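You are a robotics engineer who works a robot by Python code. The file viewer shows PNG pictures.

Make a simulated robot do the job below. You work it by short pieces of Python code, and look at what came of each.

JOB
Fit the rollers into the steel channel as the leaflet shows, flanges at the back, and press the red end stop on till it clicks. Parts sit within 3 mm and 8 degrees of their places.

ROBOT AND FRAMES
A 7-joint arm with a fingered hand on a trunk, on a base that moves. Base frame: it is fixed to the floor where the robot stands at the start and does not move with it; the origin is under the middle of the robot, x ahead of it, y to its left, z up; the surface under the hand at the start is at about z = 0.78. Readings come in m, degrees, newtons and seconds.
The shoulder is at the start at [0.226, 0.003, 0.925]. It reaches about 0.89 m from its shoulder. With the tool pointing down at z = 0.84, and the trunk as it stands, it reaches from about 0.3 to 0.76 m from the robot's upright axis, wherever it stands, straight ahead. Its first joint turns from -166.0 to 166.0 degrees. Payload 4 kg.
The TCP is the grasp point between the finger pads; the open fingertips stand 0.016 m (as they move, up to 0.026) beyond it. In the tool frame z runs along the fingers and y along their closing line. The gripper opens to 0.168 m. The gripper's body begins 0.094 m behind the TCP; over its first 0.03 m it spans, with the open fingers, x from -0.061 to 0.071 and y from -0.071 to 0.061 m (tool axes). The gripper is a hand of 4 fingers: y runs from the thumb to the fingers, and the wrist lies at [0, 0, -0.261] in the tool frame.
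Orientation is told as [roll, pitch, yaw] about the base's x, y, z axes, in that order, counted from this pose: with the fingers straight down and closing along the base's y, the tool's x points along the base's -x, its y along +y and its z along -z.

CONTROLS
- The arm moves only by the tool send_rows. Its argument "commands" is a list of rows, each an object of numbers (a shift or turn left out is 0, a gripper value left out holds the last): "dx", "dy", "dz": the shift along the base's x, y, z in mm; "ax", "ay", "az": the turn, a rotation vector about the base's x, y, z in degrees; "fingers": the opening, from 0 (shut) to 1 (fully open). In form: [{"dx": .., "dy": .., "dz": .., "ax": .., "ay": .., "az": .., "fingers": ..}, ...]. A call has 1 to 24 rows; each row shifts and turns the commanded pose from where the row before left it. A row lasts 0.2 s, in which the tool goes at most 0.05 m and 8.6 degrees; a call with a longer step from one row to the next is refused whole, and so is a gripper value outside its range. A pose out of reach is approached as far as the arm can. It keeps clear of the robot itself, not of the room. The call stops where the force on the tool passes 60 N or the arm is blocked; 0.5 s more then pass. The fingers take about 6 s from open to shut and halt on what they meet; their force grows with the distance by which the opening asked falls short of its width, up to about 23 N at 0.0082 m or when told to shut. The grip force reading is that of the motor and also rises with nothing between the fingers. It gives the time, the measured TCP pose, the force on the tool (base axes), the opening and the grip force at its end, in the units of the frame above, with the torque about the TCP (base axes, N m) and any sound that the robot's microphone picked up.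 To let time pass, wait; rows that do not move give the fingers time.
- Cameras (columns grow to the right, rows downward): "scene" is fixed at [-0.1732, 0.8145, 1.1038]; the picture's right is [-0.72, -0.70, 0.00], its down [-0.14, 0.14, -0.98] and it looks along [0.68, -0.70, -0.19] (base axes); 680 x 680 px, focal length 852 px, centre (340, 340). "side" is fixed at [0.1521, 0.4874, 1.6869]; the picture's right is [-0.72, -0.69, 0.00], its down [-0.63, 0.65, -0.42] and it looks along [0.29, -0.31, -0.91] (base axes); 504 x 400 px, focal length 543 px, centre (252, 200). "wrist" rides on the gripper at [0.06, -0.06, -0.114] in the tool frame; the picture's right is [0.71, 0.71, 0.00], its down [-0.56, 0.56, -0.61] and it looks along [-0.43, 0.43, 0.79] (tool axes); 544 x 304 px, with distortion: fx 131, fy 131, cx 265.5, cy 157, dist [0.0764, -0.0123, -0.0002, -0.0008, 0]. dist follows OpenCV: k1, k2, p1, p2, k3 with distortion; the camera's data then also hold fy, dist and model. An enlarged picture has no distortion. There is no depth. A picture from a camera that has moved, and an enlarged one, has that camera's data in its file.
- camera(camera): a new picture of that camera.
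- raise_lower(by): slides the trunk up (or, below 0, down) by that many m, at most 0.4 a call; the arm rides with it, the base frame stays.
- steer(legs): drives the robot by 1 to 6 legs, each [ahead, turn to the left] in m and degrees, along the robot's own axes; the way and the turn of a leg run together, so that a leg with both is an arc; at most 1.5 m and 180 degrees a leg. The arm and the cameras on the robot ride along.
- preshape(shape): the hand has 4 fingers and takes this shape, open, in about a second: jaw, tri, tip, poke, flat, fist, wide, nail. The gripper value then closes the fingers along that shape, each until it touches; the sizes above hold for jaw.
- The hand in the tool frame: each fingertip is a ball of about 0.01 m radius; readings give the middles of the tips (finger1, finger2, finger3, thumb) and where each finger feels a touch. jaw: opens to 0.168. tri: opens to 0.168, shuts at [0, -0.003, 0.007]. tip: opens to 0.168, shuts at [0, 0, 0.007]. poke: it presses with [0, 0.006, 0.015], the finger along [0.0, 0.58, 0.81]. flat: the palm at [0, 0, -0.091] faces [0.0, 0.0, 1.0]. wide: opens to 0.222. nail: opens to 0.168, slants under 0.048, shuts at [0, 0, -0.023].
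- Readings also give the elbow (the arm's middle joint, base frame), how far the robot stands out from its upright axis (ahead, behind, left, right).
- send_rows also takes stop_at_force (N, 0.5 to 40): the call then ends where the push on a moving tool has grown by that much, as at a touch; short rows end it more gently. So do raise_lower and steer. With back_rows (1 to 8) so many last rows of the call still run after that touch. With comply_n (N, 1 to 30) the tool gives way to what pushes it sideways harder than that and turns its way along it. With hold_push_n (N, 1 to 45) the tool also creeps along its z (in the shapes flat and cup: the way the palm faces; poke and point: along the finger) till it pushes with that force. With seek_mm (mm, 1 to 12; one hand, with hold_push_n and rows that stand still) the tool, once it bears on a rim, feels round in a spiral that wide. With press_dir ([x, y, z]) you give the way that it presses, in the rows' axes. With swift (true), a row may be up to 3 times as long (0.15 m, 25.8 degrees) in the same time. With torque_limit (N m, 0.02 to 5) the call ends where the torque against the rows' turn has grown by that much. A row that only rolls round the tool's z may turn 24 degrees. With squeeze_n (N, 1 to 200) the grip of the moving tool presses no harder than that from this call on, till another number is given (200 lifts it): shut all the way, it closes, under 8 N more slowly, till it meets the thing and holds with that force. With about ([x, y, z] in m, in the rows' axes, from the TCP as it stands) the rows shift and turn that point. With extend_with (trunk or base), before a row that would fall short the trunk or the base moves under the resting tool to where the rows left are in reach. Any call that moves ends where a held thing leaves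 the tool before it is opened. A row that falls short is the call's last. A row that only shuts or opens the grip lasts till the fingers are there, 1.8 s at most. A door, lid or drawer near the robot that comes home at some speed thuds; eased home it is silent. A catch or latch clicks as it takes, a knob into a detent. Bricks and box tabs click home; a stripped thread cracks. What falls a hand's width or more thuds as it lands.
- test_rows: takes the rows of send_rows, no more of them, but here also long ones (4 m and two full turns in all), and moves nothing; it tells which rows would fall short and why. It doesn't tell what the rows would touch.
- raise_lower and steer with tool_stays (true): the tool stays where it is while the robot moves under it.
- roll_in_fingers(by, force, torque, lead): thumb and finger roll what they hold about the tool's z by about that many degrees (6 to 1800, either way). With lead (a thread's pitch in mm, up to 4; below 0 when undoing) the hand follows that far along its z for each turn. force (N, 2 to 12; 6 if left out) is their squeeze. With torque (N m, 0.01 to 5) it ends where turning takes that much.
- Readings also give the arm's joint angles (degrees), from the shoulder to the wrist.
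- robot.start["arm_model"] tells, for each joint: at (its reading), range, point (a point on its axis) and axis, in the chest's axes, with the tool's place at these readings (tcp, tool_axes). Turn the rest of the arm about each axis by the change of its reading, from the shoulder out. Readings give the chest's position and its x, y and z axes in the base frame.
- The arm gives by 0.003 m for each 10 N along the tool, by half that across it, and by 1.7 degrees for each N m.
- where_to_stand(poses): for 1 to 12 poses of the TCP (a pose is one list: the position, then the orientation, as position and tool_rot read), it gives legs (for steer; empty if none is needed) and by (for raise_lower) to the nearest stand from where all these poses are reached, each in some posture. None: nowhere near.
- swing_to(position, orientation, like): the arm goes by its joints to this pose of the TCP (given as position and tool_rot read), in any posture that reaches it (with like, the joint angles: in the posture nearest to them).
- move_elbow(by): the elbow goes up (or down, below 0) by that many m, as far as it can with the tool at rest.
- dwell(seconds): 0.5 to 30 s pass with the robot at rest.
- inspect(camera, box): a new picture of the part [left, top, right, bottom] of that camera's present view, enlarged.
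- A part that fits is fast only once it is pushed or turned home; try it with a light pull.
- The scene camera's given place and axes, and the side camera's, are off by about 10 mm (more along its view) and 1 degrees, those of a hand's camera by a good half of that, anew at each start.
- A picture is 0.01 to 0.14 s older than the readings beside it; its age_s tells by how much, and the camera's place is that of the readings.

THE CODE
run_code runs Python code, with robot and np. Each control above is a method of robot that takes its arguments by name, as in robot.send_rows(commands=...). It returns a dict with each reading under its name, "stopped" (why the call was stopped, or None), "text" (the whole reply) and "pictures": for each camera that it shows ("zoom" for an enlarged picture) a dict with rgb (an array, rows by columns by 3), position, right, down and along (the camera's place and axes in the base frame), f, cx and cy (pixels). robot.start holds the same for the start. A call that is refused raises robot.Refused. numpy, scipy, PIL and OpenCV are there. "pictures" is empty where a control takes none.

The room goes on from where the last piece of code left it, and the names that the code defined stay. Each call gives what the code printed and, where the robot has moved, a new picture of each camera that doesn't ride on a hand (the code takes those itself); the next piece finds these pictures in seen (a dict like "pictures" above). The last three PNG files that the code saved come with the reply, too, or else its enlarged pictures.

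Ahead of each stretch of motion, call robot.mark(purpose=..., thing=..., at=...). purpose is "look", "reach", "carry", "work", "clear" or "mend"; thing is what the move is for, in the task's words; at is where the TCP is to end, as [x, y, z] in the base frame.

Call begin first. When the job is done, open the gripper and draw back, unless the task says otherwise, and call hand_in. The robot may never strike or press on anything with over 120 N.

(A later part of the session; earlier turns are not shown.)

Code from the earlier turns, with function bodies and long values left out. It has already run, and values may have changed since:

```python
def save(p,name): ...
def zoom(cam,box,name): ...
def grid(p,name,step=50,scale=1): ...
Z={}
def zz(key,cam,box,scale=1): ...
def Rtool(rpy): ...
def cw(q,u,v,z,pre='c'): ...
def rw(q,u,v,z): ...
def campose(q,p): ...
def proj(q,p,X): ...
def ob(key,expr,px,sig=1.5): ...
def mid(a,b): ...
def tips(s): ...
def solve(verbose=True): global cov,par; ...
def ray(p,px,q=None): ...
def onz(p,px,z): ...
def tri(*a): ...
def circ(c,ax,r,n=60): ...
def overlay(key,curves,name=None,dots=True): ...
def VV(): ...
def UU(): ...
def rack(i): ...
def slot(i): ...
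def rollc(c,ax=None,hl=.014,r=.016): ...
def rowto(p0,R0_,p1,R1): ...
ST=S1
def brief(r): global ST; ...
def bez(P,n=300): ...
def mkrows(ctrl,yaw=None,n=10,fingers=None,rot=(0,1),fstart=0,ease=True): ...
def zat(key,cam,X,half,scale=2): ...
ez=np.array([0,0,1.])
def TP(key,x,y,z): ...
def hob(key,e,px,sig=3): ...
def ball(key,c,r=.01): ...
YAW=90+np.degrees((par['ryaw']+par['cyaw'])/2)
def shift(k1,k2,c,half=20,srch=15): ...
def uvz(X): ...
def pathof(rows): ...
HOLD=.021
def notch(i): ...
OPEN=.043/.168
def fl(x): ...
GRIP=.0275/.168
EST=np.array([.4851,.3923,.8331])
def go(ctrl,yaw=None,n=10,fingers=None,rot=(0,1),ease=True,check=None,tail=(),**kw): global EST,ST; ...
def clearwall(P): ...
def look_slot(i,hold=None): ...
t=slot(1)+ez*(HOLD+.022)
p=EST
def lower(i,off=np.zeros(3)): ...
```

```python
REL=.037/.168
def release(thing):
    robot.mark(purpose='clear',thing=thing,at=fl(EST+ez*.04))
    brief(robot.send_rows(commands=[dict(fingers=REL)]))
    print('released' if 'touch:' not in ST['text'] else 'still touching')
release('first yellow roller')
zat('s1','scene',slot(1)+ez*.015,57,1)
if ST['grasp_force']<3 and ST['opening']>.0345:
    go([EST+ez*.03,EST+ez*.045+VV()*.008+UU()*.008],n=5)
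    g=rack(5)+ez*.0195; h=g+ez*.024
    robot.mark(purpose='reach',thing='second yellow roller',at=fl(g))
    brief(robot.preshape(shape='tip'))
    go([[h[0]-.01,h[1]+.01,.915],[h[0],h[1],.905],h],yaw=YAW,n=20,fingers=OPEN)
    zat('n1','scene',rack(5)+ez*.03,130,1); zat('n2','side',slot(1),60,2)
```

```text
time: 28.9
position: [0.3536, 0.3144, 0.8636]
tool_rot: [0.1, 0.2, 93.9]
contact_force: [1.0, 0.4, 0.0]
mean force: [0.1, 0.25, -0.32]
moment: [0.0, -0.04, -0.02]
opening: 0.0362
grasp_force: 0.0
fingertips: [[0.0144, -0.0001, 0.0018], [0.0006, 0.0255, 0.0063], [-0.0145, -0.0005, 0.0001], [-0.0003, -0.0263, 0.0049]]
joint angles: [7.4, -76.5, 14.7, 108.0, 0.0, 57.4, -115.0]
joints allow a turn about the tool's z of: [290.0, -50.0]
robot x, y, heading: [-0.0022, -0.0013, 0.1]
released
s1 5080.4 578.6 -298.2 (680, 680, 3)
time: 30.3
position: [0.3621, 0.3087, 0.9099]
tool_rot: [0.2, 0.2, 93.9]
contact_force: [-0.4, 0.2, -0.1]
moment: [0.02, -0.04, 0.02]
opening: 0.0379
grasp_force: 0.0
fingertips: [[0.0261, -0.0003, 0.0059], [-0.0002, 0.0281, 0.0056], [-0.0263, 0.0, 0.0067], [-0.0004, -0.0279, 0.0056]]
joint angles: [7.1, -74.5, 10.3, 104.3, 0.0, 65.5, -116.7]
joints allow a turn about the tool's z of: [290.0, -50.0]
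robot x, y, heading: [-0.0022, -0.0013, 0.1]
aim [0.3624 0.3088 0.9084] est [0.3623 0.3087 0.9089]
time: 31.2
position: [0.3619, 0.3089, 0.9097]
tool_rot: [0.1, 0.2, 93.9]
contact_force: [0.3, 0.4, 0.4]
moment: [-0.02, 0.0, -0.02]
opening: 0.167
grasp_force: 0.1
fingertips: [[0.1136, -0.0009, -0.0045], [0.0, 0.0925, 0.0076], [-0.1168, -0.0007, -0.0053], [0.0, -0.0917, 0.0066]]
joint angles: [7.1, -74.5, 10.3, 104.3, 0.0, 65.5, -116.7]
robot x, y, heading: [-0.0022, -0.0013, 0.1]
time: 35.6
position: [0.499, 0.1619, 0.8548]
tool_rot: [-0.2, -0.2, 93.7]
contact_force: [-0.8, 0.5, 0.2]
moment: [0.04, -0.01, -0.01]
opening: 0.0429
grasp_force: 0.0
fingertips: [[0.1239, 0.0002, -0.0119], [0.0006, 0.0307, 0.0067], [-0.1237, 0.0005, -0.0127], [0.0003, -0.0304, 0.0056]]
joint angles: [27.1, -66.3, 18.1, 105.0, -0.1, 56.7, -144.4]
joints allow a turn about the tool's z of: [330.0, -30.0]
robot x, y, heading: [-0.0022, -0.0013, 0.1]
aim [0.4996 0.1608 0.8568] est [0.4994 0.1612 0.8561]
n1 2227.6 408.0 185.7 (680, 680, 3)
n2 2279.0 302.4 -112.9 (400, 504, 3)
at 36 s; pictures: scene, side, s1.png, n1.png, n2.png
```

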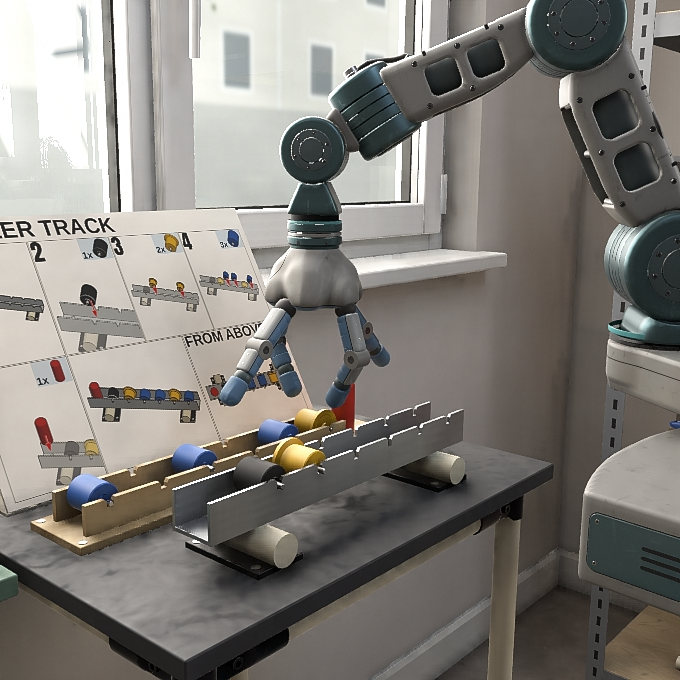

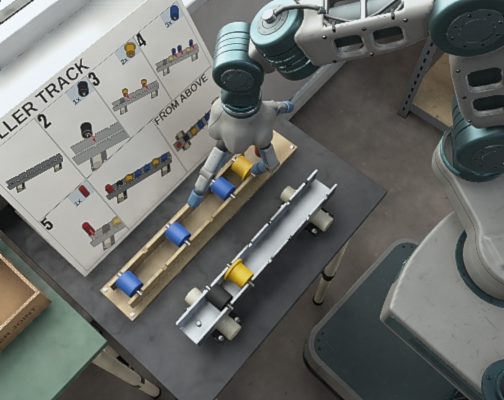

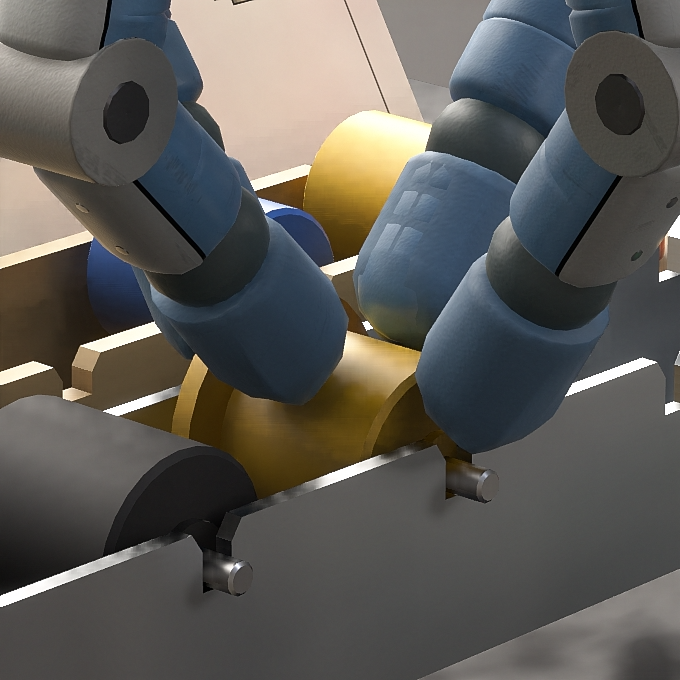

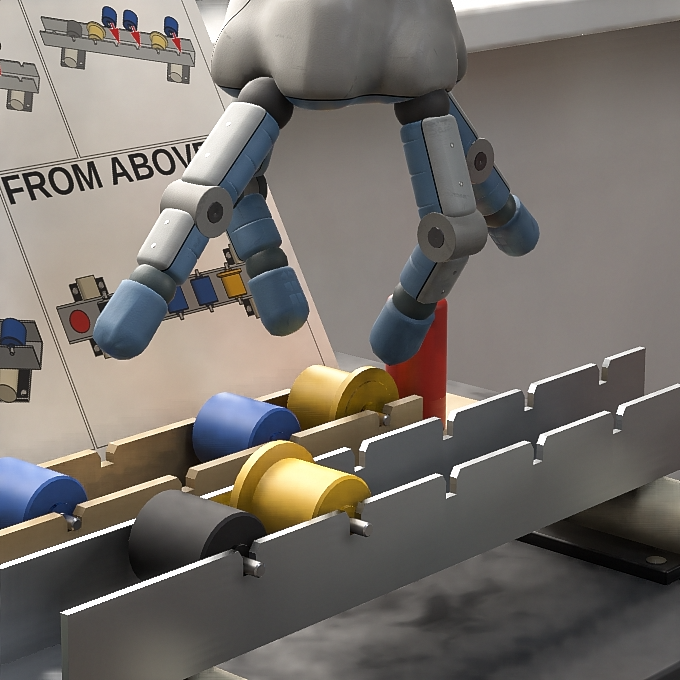

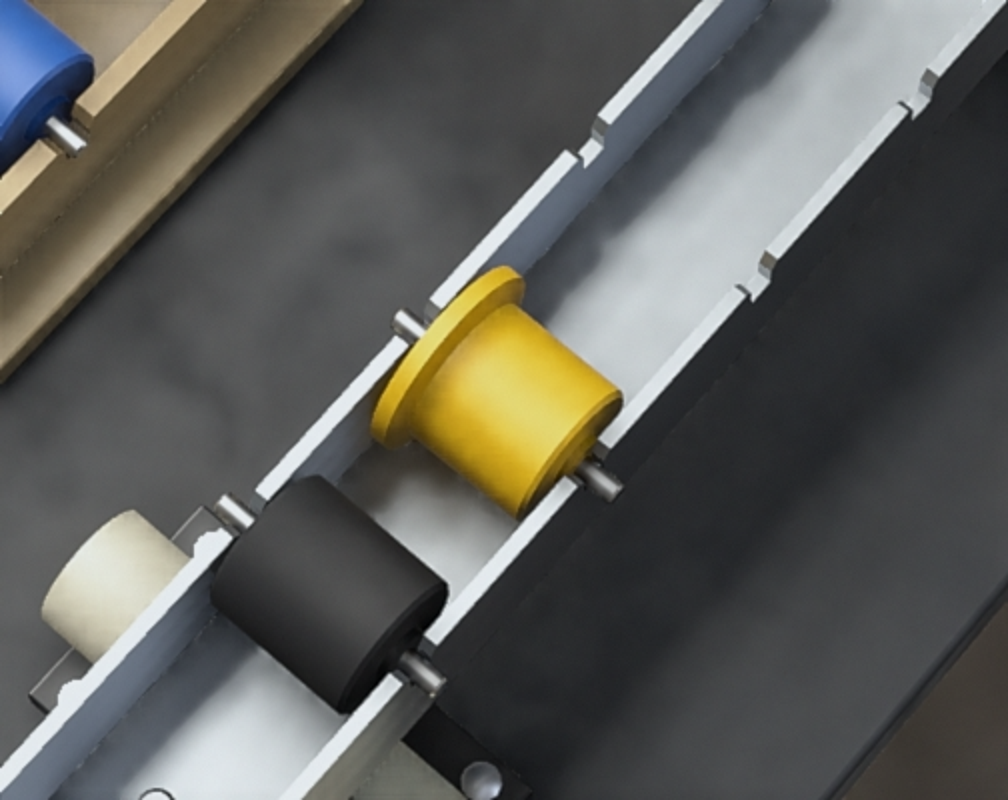

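```python
def descend(i,gh=.0197):
    g=rack(i)+ez*gh
    go([g+ez*.014,g+ez*.008,g],n=5,ease=False,stop_at_force=3)
    zat('l1','scene',rack(i)+ez*.02,57); zat('l3','wrist',[215,95,316,186],0)
    overlay('l1',[ball('l1',c) for c in tips(dict(ST,position=g))],'l1.png')
descend(5)
```

```text
time: 37.0
position: [0.4985, 0.1609, 0.8337]
tool_rot: [-0.2, -0.2, 93.7]
contact_force: [0.1, 0.1, -0.4]
moment: [0.01, 0.0, 0.01]
opening: 0.0429
grasp_force: 0.1
fingertips: [[0.1239, 0.0002, -0.0119], [0.0006, 0.0307, 0.0067], [-0.1237, 0.0005, -0.0127], [0.0003, -0.0304, 0.0056]]
joint angles: [27.5, -66.5, 20.3, 106.8, -0.1, 52.6, -144.6]
joints allow a turn about the tool's z of: [330.0, -30.0]
robot x, y, heading: [-0.0022, -0.0013, 0.1]
aim [0.4996 0.1608 0.833 ] est [0.4992 0.1608 0.8332]
l1 5080.4 495.1 -59.6 (680, 680, 3)
l3 447.4 271.7 208.4 (307, 544, 3)
at 37 s; pictures: scene, side, l3.png, l1.png
```

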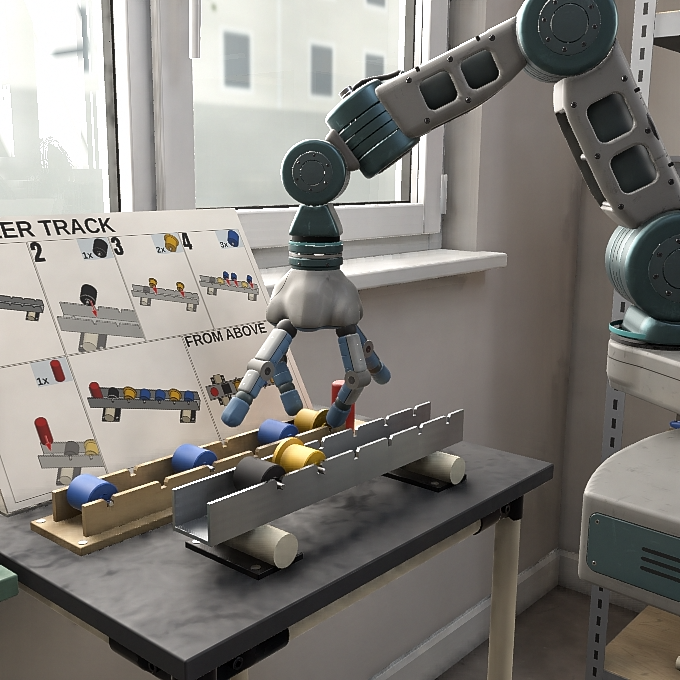

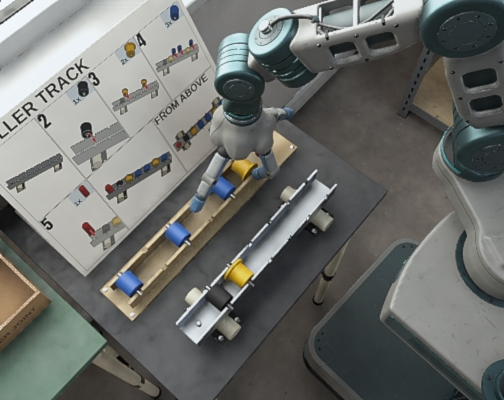

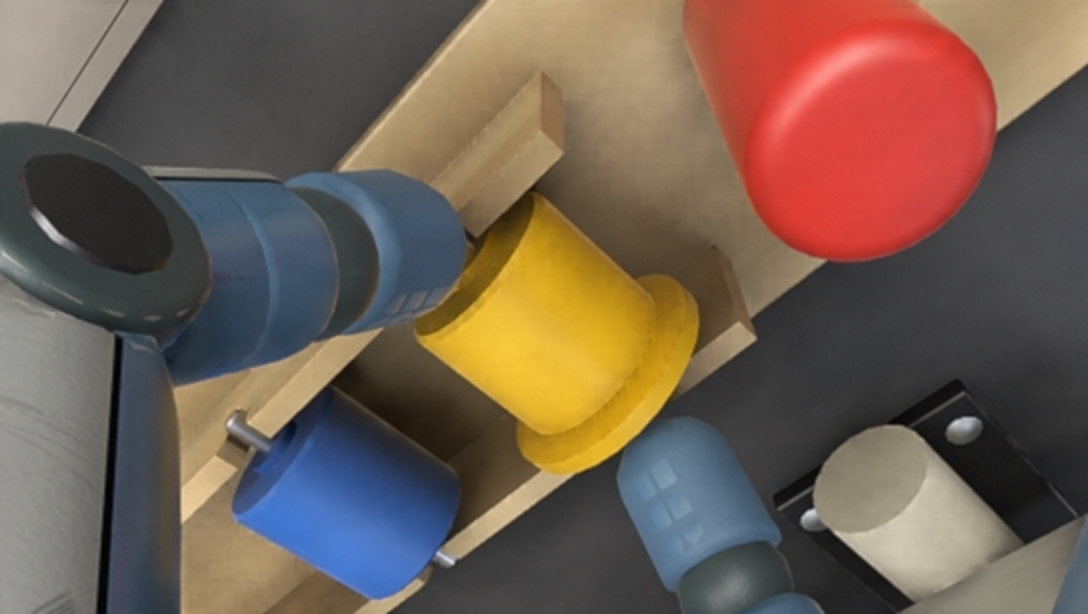

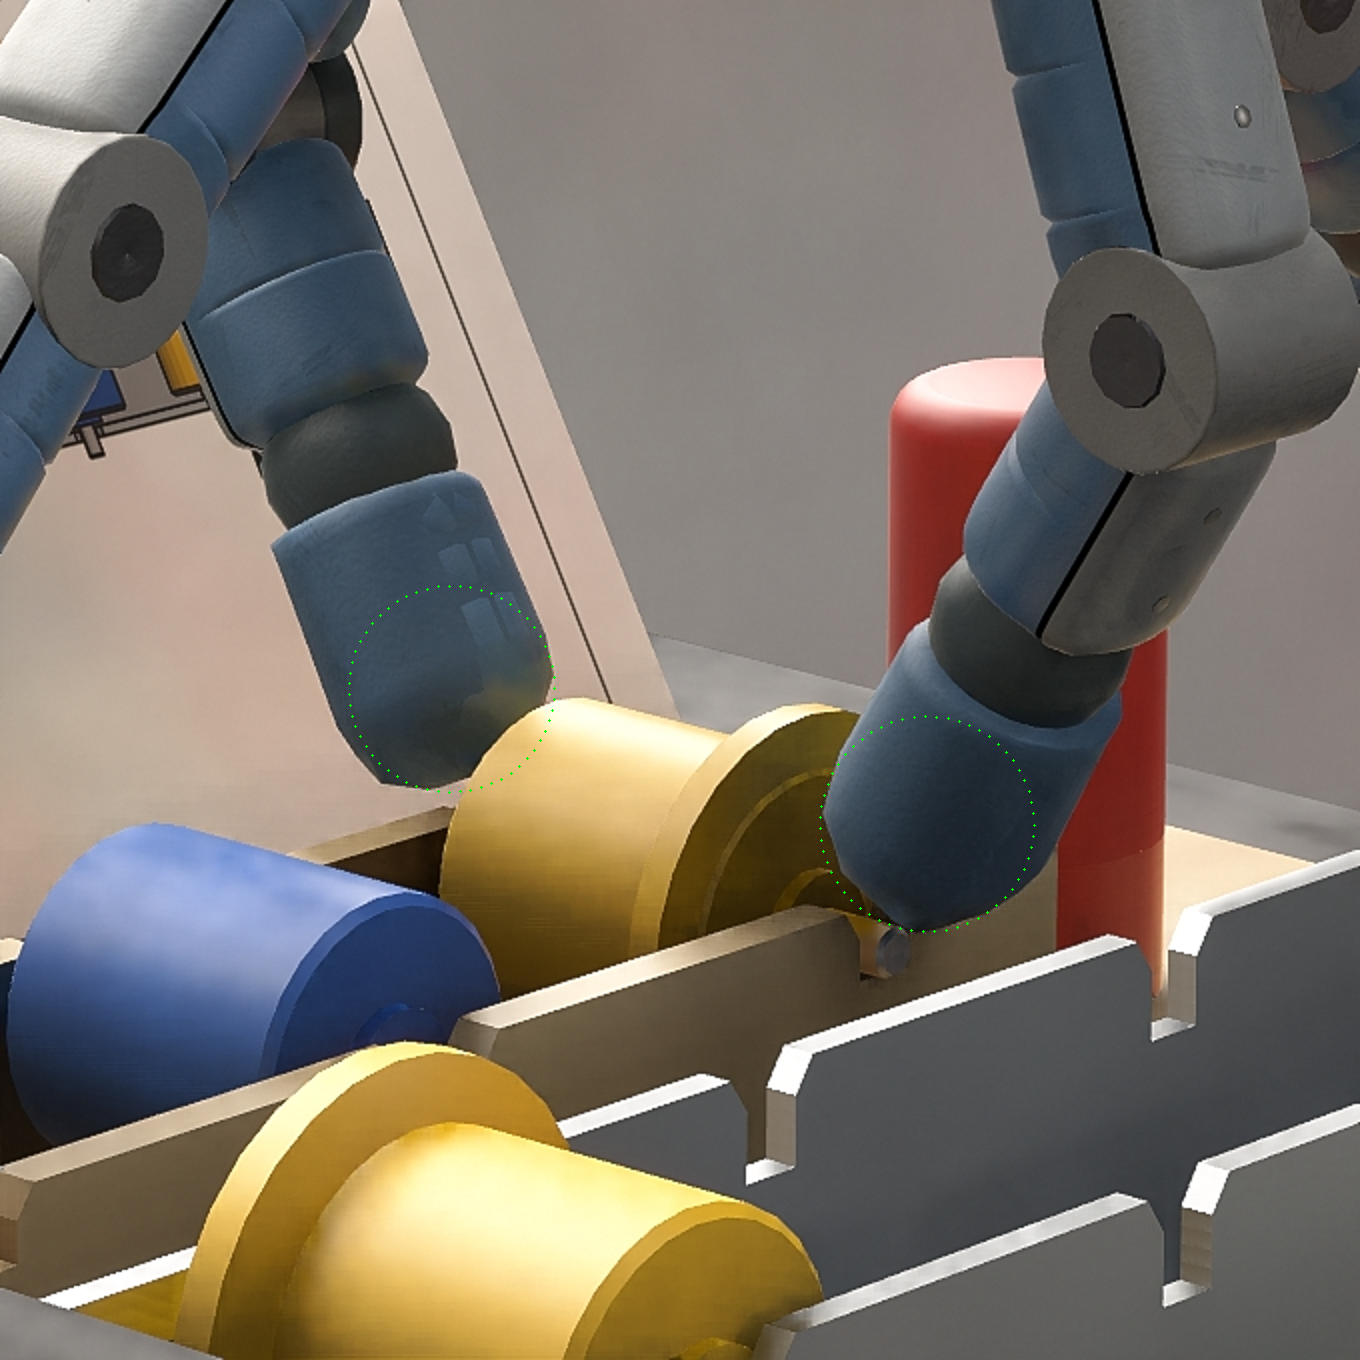

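```python
Z['stopw']=Z['l3']
brief(robot.send_rows(commands=[dict(dz=-.4,fingers=.028/.168),dict(fingers=.028/.168),{},{},{}]))
EST=.7*(EST-ez*.0004)+.3*np.array(ST['position'])
zat('m1','scene',rack(5)+ez*.02,57); zat('m3','wrist',[215,95,316,186],0)
```

```text
time: 39.0
position: [0.4985, 0.1611, 0.8333]
tool_rot: [-0.1, -0.2, 93.7]
contact_force: [-0.6, 0.1, 1.6]
mean force: [-0.35, 0.31, 1.67]
moment: [0.02, 0.04, -0.01]
opening: 0.0329
grasp_force: 12.6
fingertips: [[0.1032, 0.0005, 0.0024], [0.0001, 0.0239, 0.0067], [-0.0973, -0.0001, 0.0054], [0.0001, -0.0246, 0.0055]]
touch: [-, [0.0, 0.0182, 0.007], -, [-0.001, -0.0171, 0.0064]]
joint angles: [27.4, -66.5, 20.4, 106.7, -0.2, 52.6, -144.5]
joints allow a turn about the tool's z of: [330.0, -30.0]
robot x, y, heading: [-0.0022, -0.0013, 0.1]
m1 5080.4 495.1 -59.6 (680, 680, 3)
m3 447.4 271.7 208.4 (307, 544, 3)
at 39 s; pictures: scene, side, m1.png, m3.png
```

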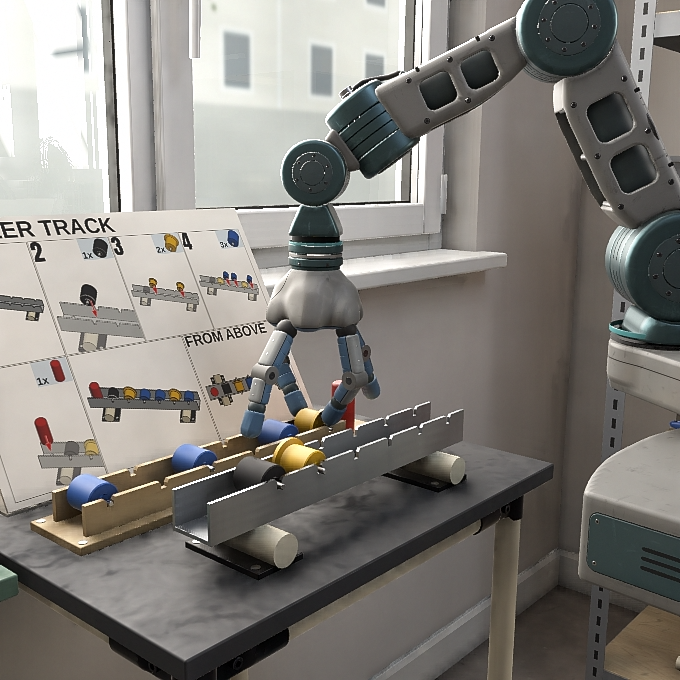

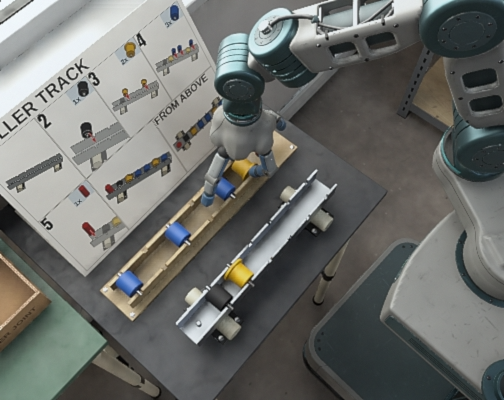

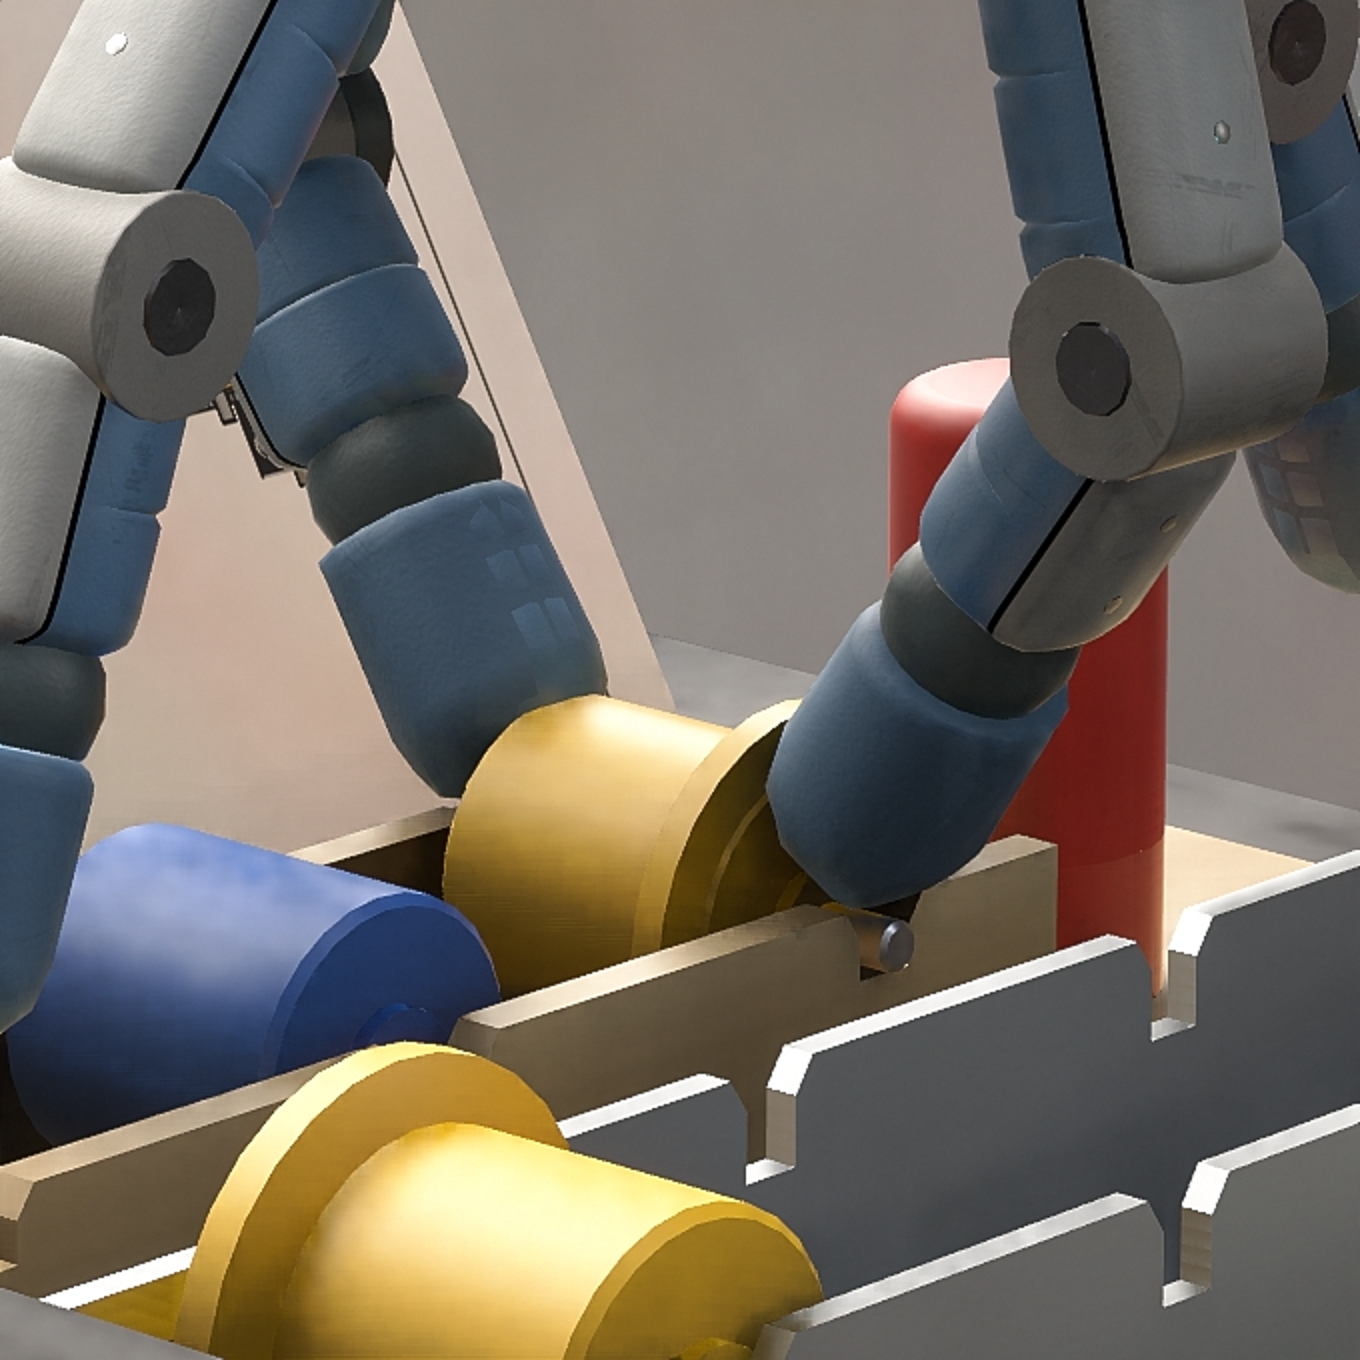

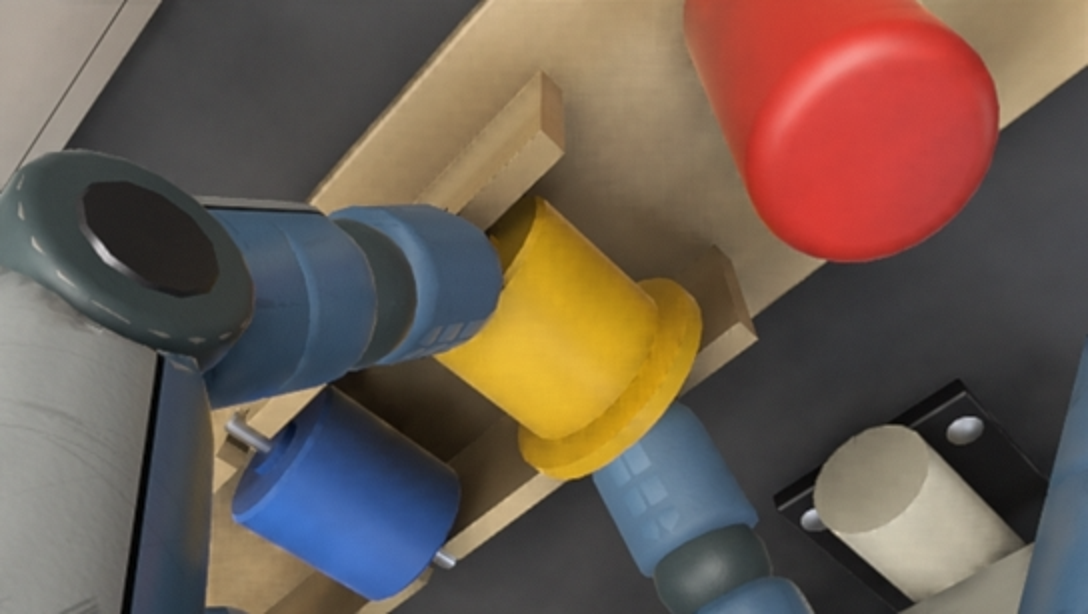

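```python
robot.mark(purpose='carry',thing='second yellow roller',at=fl(slot(4)+ez*HOLD))
brief(robot.send_rows(commands=[dict(dz=14),dict(dz=22),dict(dz=18,dx=-2),dict(dz=10,dx=-4)]))
EST=.65*(EST+[-.006,0,.064])+.35*np.array(ST['position'])
zat('m1','scene',EST,110,1); zat('m3','wrist',[215,95,316,186],0)
```

```text
time: 40.2
position: [0.4926, 0.1602, 0.8974]
tool_rot: [-0.3, -0.2, 93.7]
contact_force: [0.0, 0.6, -0.2]
moment: [0.04, 0.0, 0.01]
opening: 0.0329
grasp_force: 13.0
fingertips: [[0.0982, 0.0003, 0.0051], [0.0001, 0.0239, 0.0067], [-0.0973, -0.0003, 0.0046], [0.0001, -0.0246, 0.0055]]
touch: [-, [-0.0012, 0.0172, 0.0065], -, [-0.0001, -0.0167, 0.0057]]
joint angles: [26.2, -65.7, 12.8, 103.5, 0.0, 63.3, -144.2]
joints allow a turn about the tool's z of: [330.0, -30.0]
robot x, y, heading: [-0.0022, -0.0013, 0.1]
m1 2632.6 408.0 299.8 (680, 680, 3)
m3 447.4 271.7 208.4 (307, 544, 3)
at 40 s; pictures: scene, side, m1.png, m3.png
```

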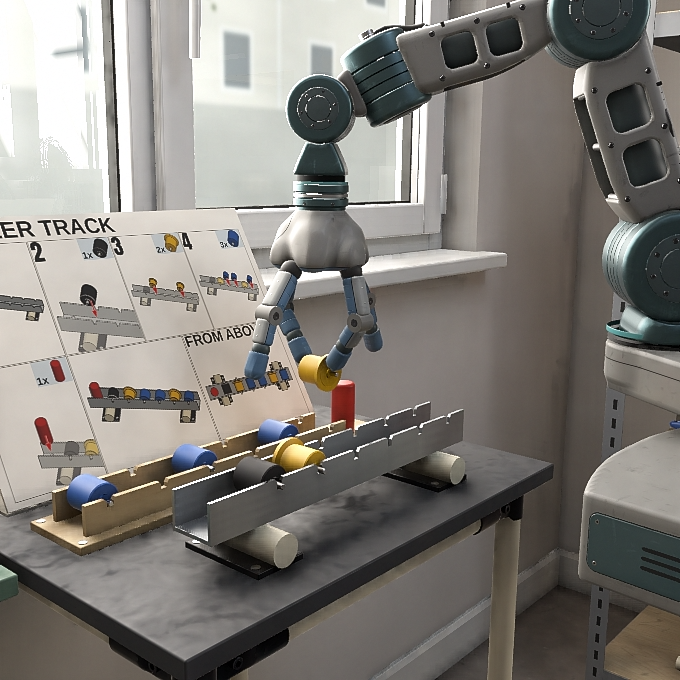

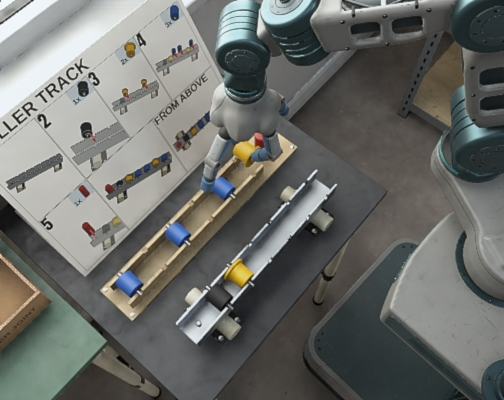

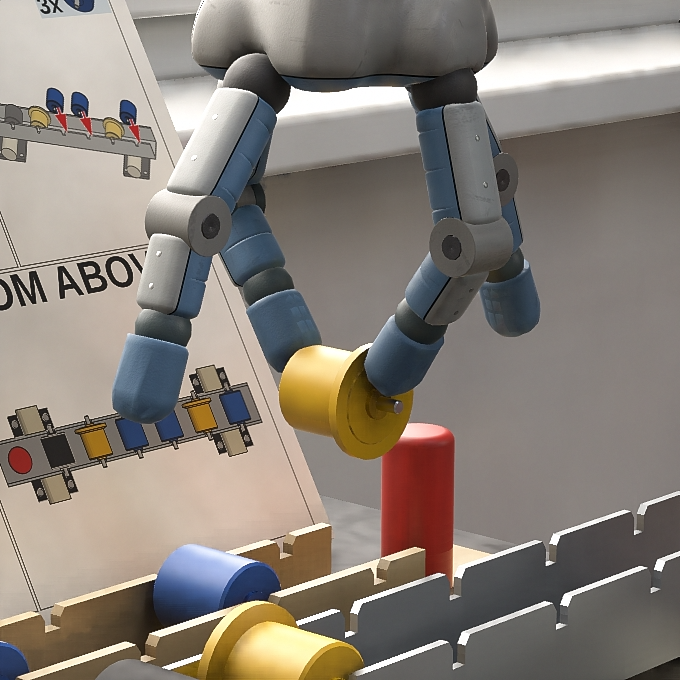

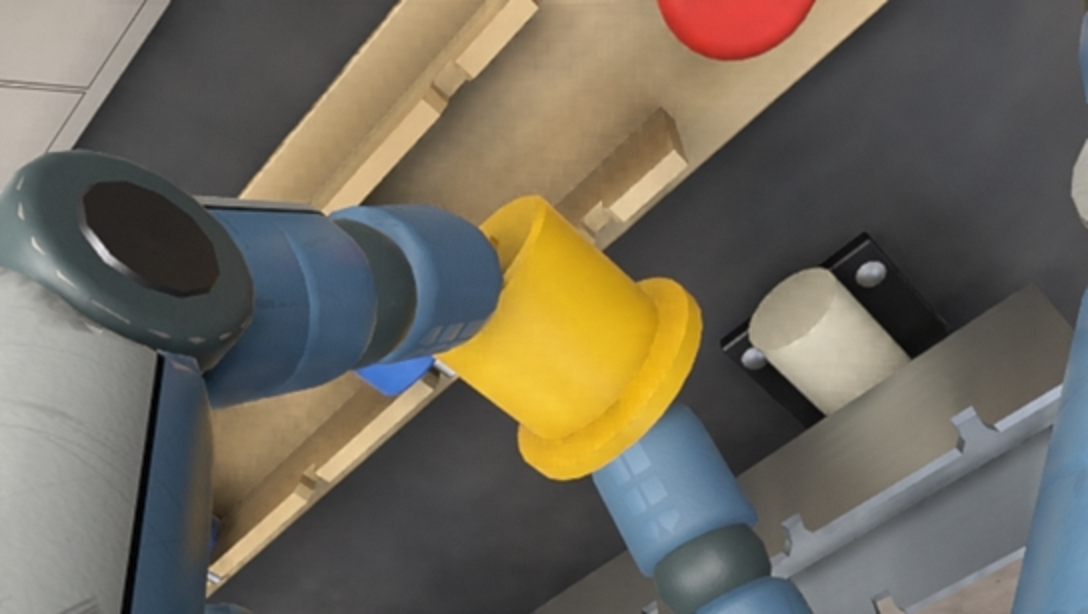

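```python
t=slot(4)+ez*(HOLD+.034); p=EST.copy()
ST=dict(ST,position=p)
rows=mkrows([p+[-.025,0,.025],[t[0]+.005,t[1],.925],t],n=24)
wt=np.r_[.4,.75,np.ones(19),.85,.6,.3]; wt=wt/wt.sum()*(-180.05); print(wt.min())
for r_,a in zip(rows,wt): r_['az']=float(a)
tr=robot.test_rows(commands=rows)['text']; print(tr)
if tr.startswith('every row'):
    brief(robot.send_rows(commands=rows)); EST=.65*t+.35*np.array(ST['position'])
    YAW2=YAW-180
    look_slot(4)
```

```text
-8.221461187214613
every row is in reach
fingertips at the last pose, as now bent (base frame): [[0.358, 0.265, 0.892], [0.389, 0.169, 0.891], [0.371, 0.071, 0.892], [0.341, 0.166, 0.891]]
time: 45.3
position: [0.365, 0.1677, 0.8964]
tool_rot: [-0.2, 0.0, -86.2]
contact_force: [0.4, 0.0, -1.1]
moment: [-0.02, -0.01, 0.03]
opening: 0.0329
grasp_force: 12.8
fingertips: [[0.0982, 0.0003, 0.0051], [0.0001, 0.0239, 0.0067], [-0.0973, -0.0003, 0.0046], [0.0001, -0.0246, 0.0055]]
touch: [-, [-0.0006, 0.017, 0.0057], -, [-0.0003, -0.0165, 0.0059]]
joint angles: [14.4, -69.8, -10.2, 130.2, -0.2, 60.3, 51.8]
joints allow a turn about the tool's z of: [120.0, -220.0]
robot x, y, heading: [-0.0022, -0.0013, 0.1]
s1 5080.4 -29.8 -35.8 (680, 680, 3)
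s3 447.4 271.7 208.4 (307, 544, 3)
offset [-0.0001  0.0005  0.0337]
at 45 s; pictures: scene, side, s3.png, s1.png
```

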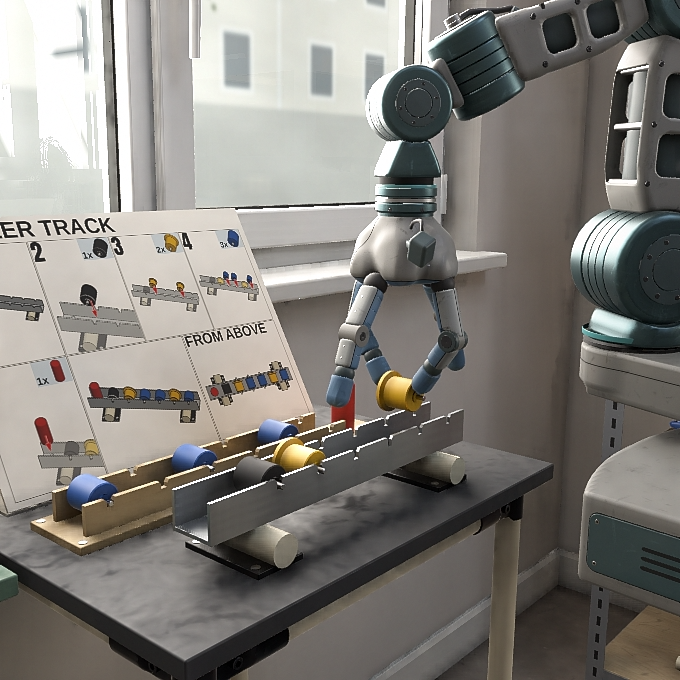

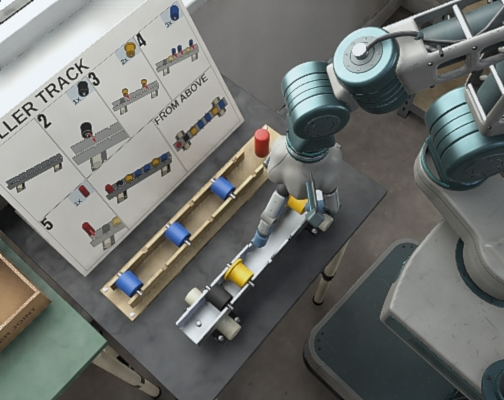

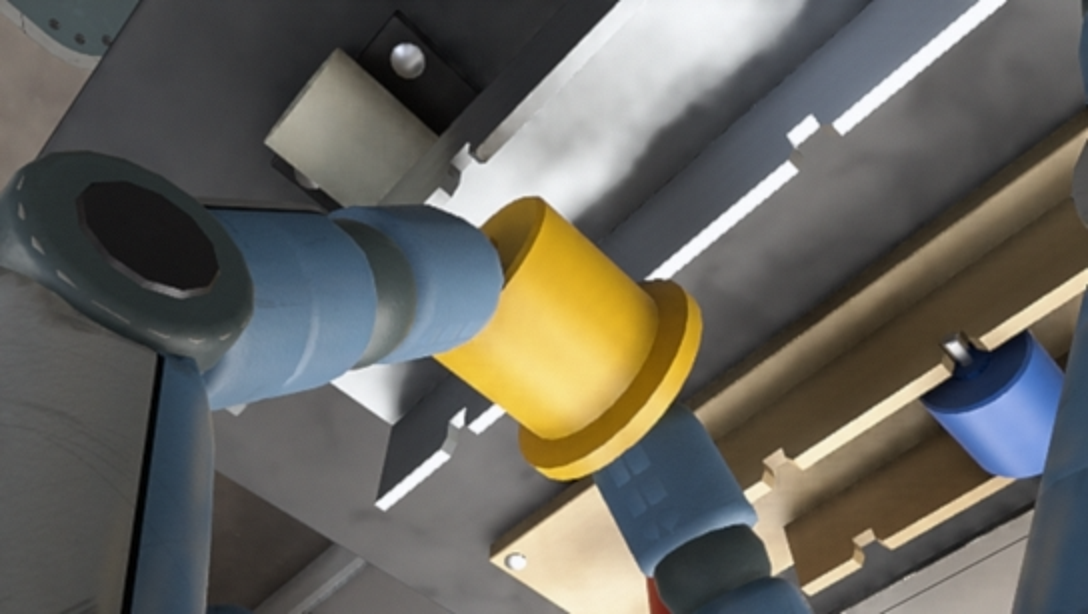

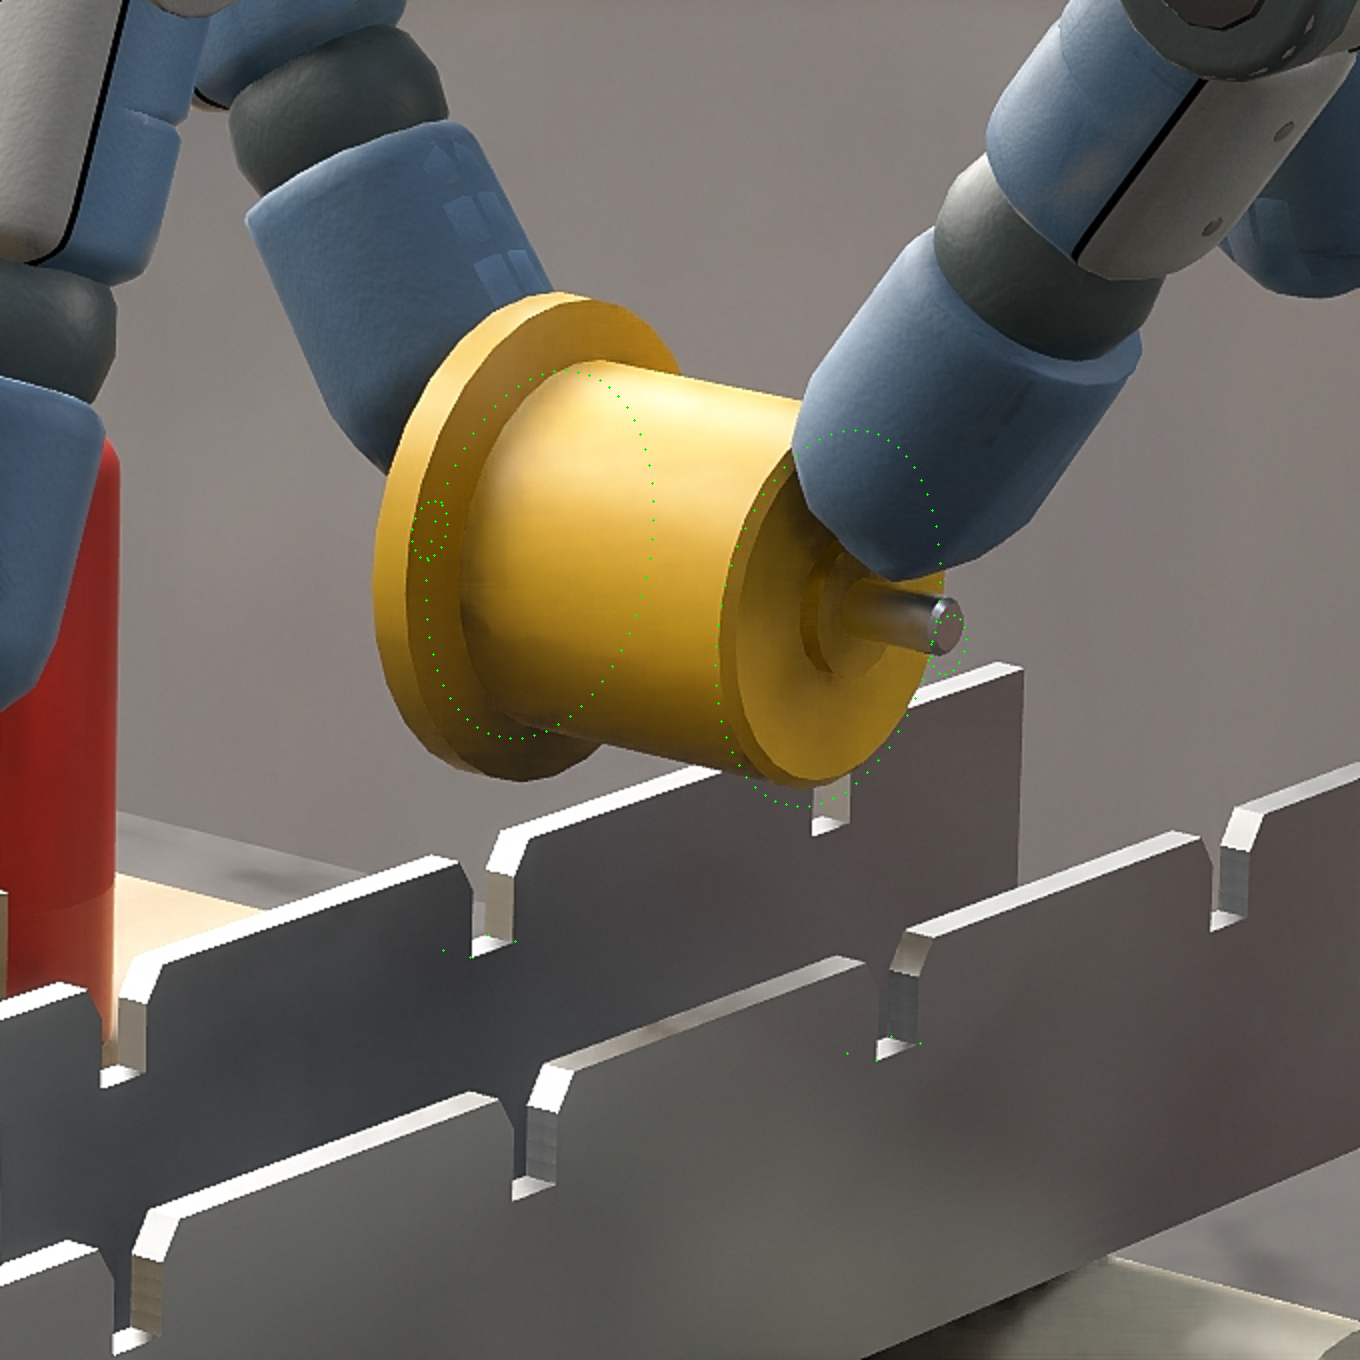

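```python
c=EST-ez*.020
zat('s2','side',slot(4)+ez*.02,42)
overlay('s2',rollc(c,hl=.0152)+notch(4)+notch(3)+notch(5),'s2.png')
overlay('s3',rollc(c,hl=.0152)+notch(4)+notch(3)+notch(5),'s3.png')
```

```text
s2 3255.7 -24.0 170.0 (400, 504, 3)
at 45 s; pictures: s2.png, s3.png
```

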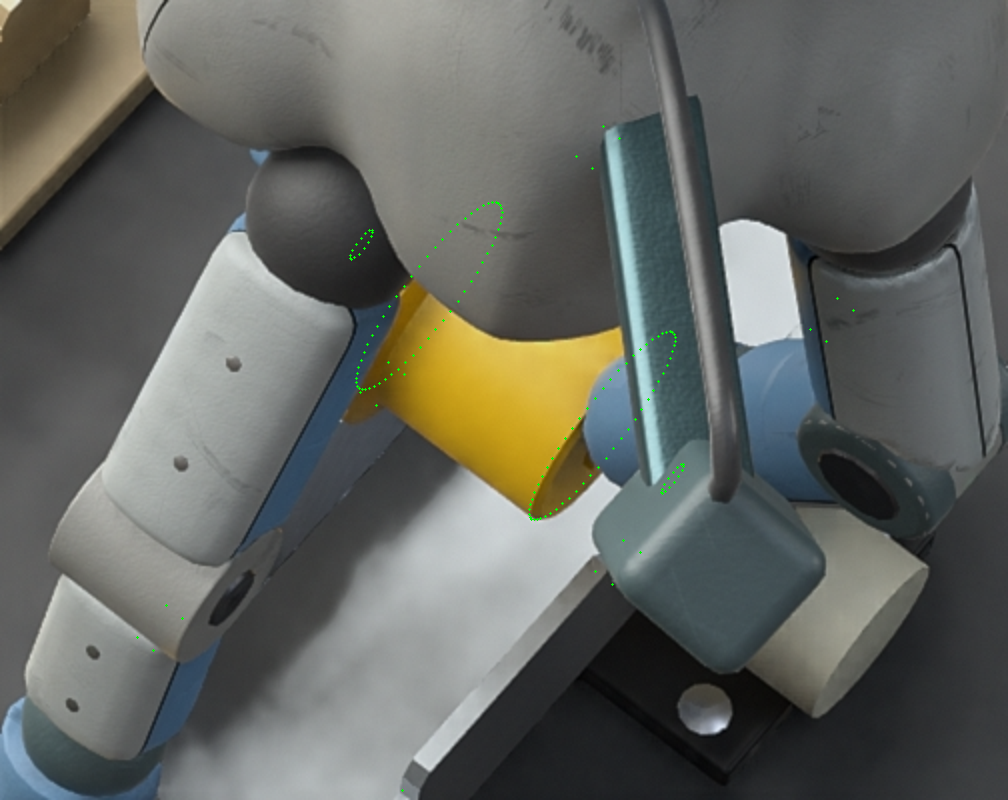

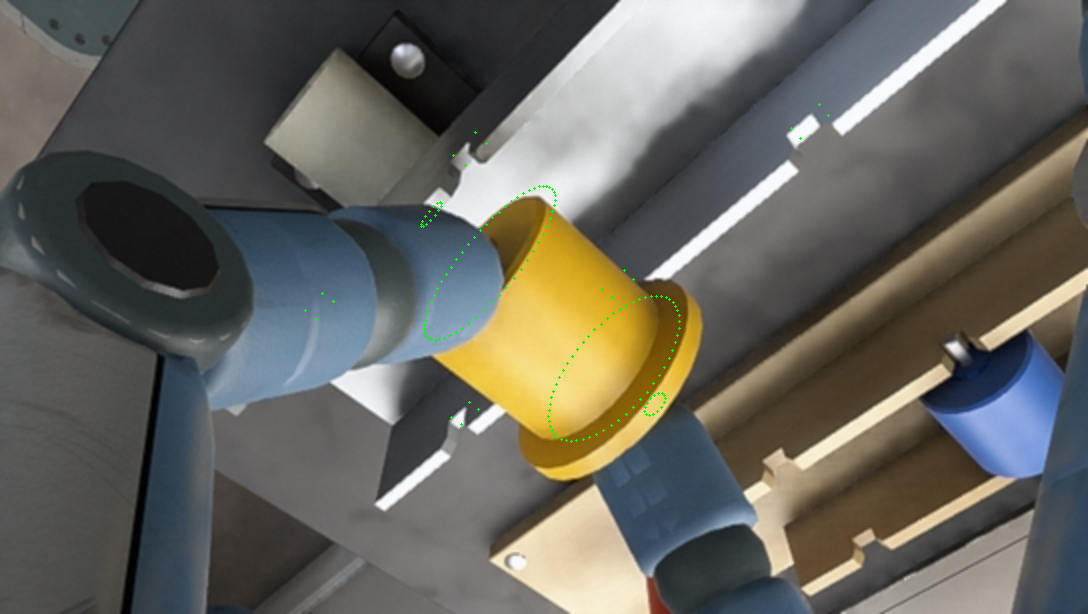

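```python
lower(4,off=-ez*.0005+UU()*.0002)
```

```text
time: 47.2
position: [0.3656, 0.1662, 0.8626]
tool_rot: [-0.2, -0.1, -86.1]
contact_force: [0.0, 0.5, -1.1]
moment: [0.0, 0.01, -0.01]
opening: 0.0329
grasp_force: 12.7
fingertips: [[0.0982, 0.0003, 0.0051], [0.0001, 0.0239, 0.0067], [-0.0973, -0.0003, 0.0046], [0.0001, -0.0246, 0.0055]]
touch: [-, [-0.0006, 0.0174, 0.0059], -, [0.0006, -0.0163, 0.006]]
joint angles: [14.4, -69.6, -6.7, 134.3, -0.2, 52.6, 51.5]
joints allow a turn about the tool's z of: [120.0, -220.0]
robot x, y, heading: [-0.0022, -0.0013, 0.1]
aim [0.3636 0.1672 0.8629] est [0.3643 0.1669 0.8628]
s1 5080.4 -29.8 -89.5 (680, 680, 3)
at 47 s; pictures: scene, side, s1.png
```

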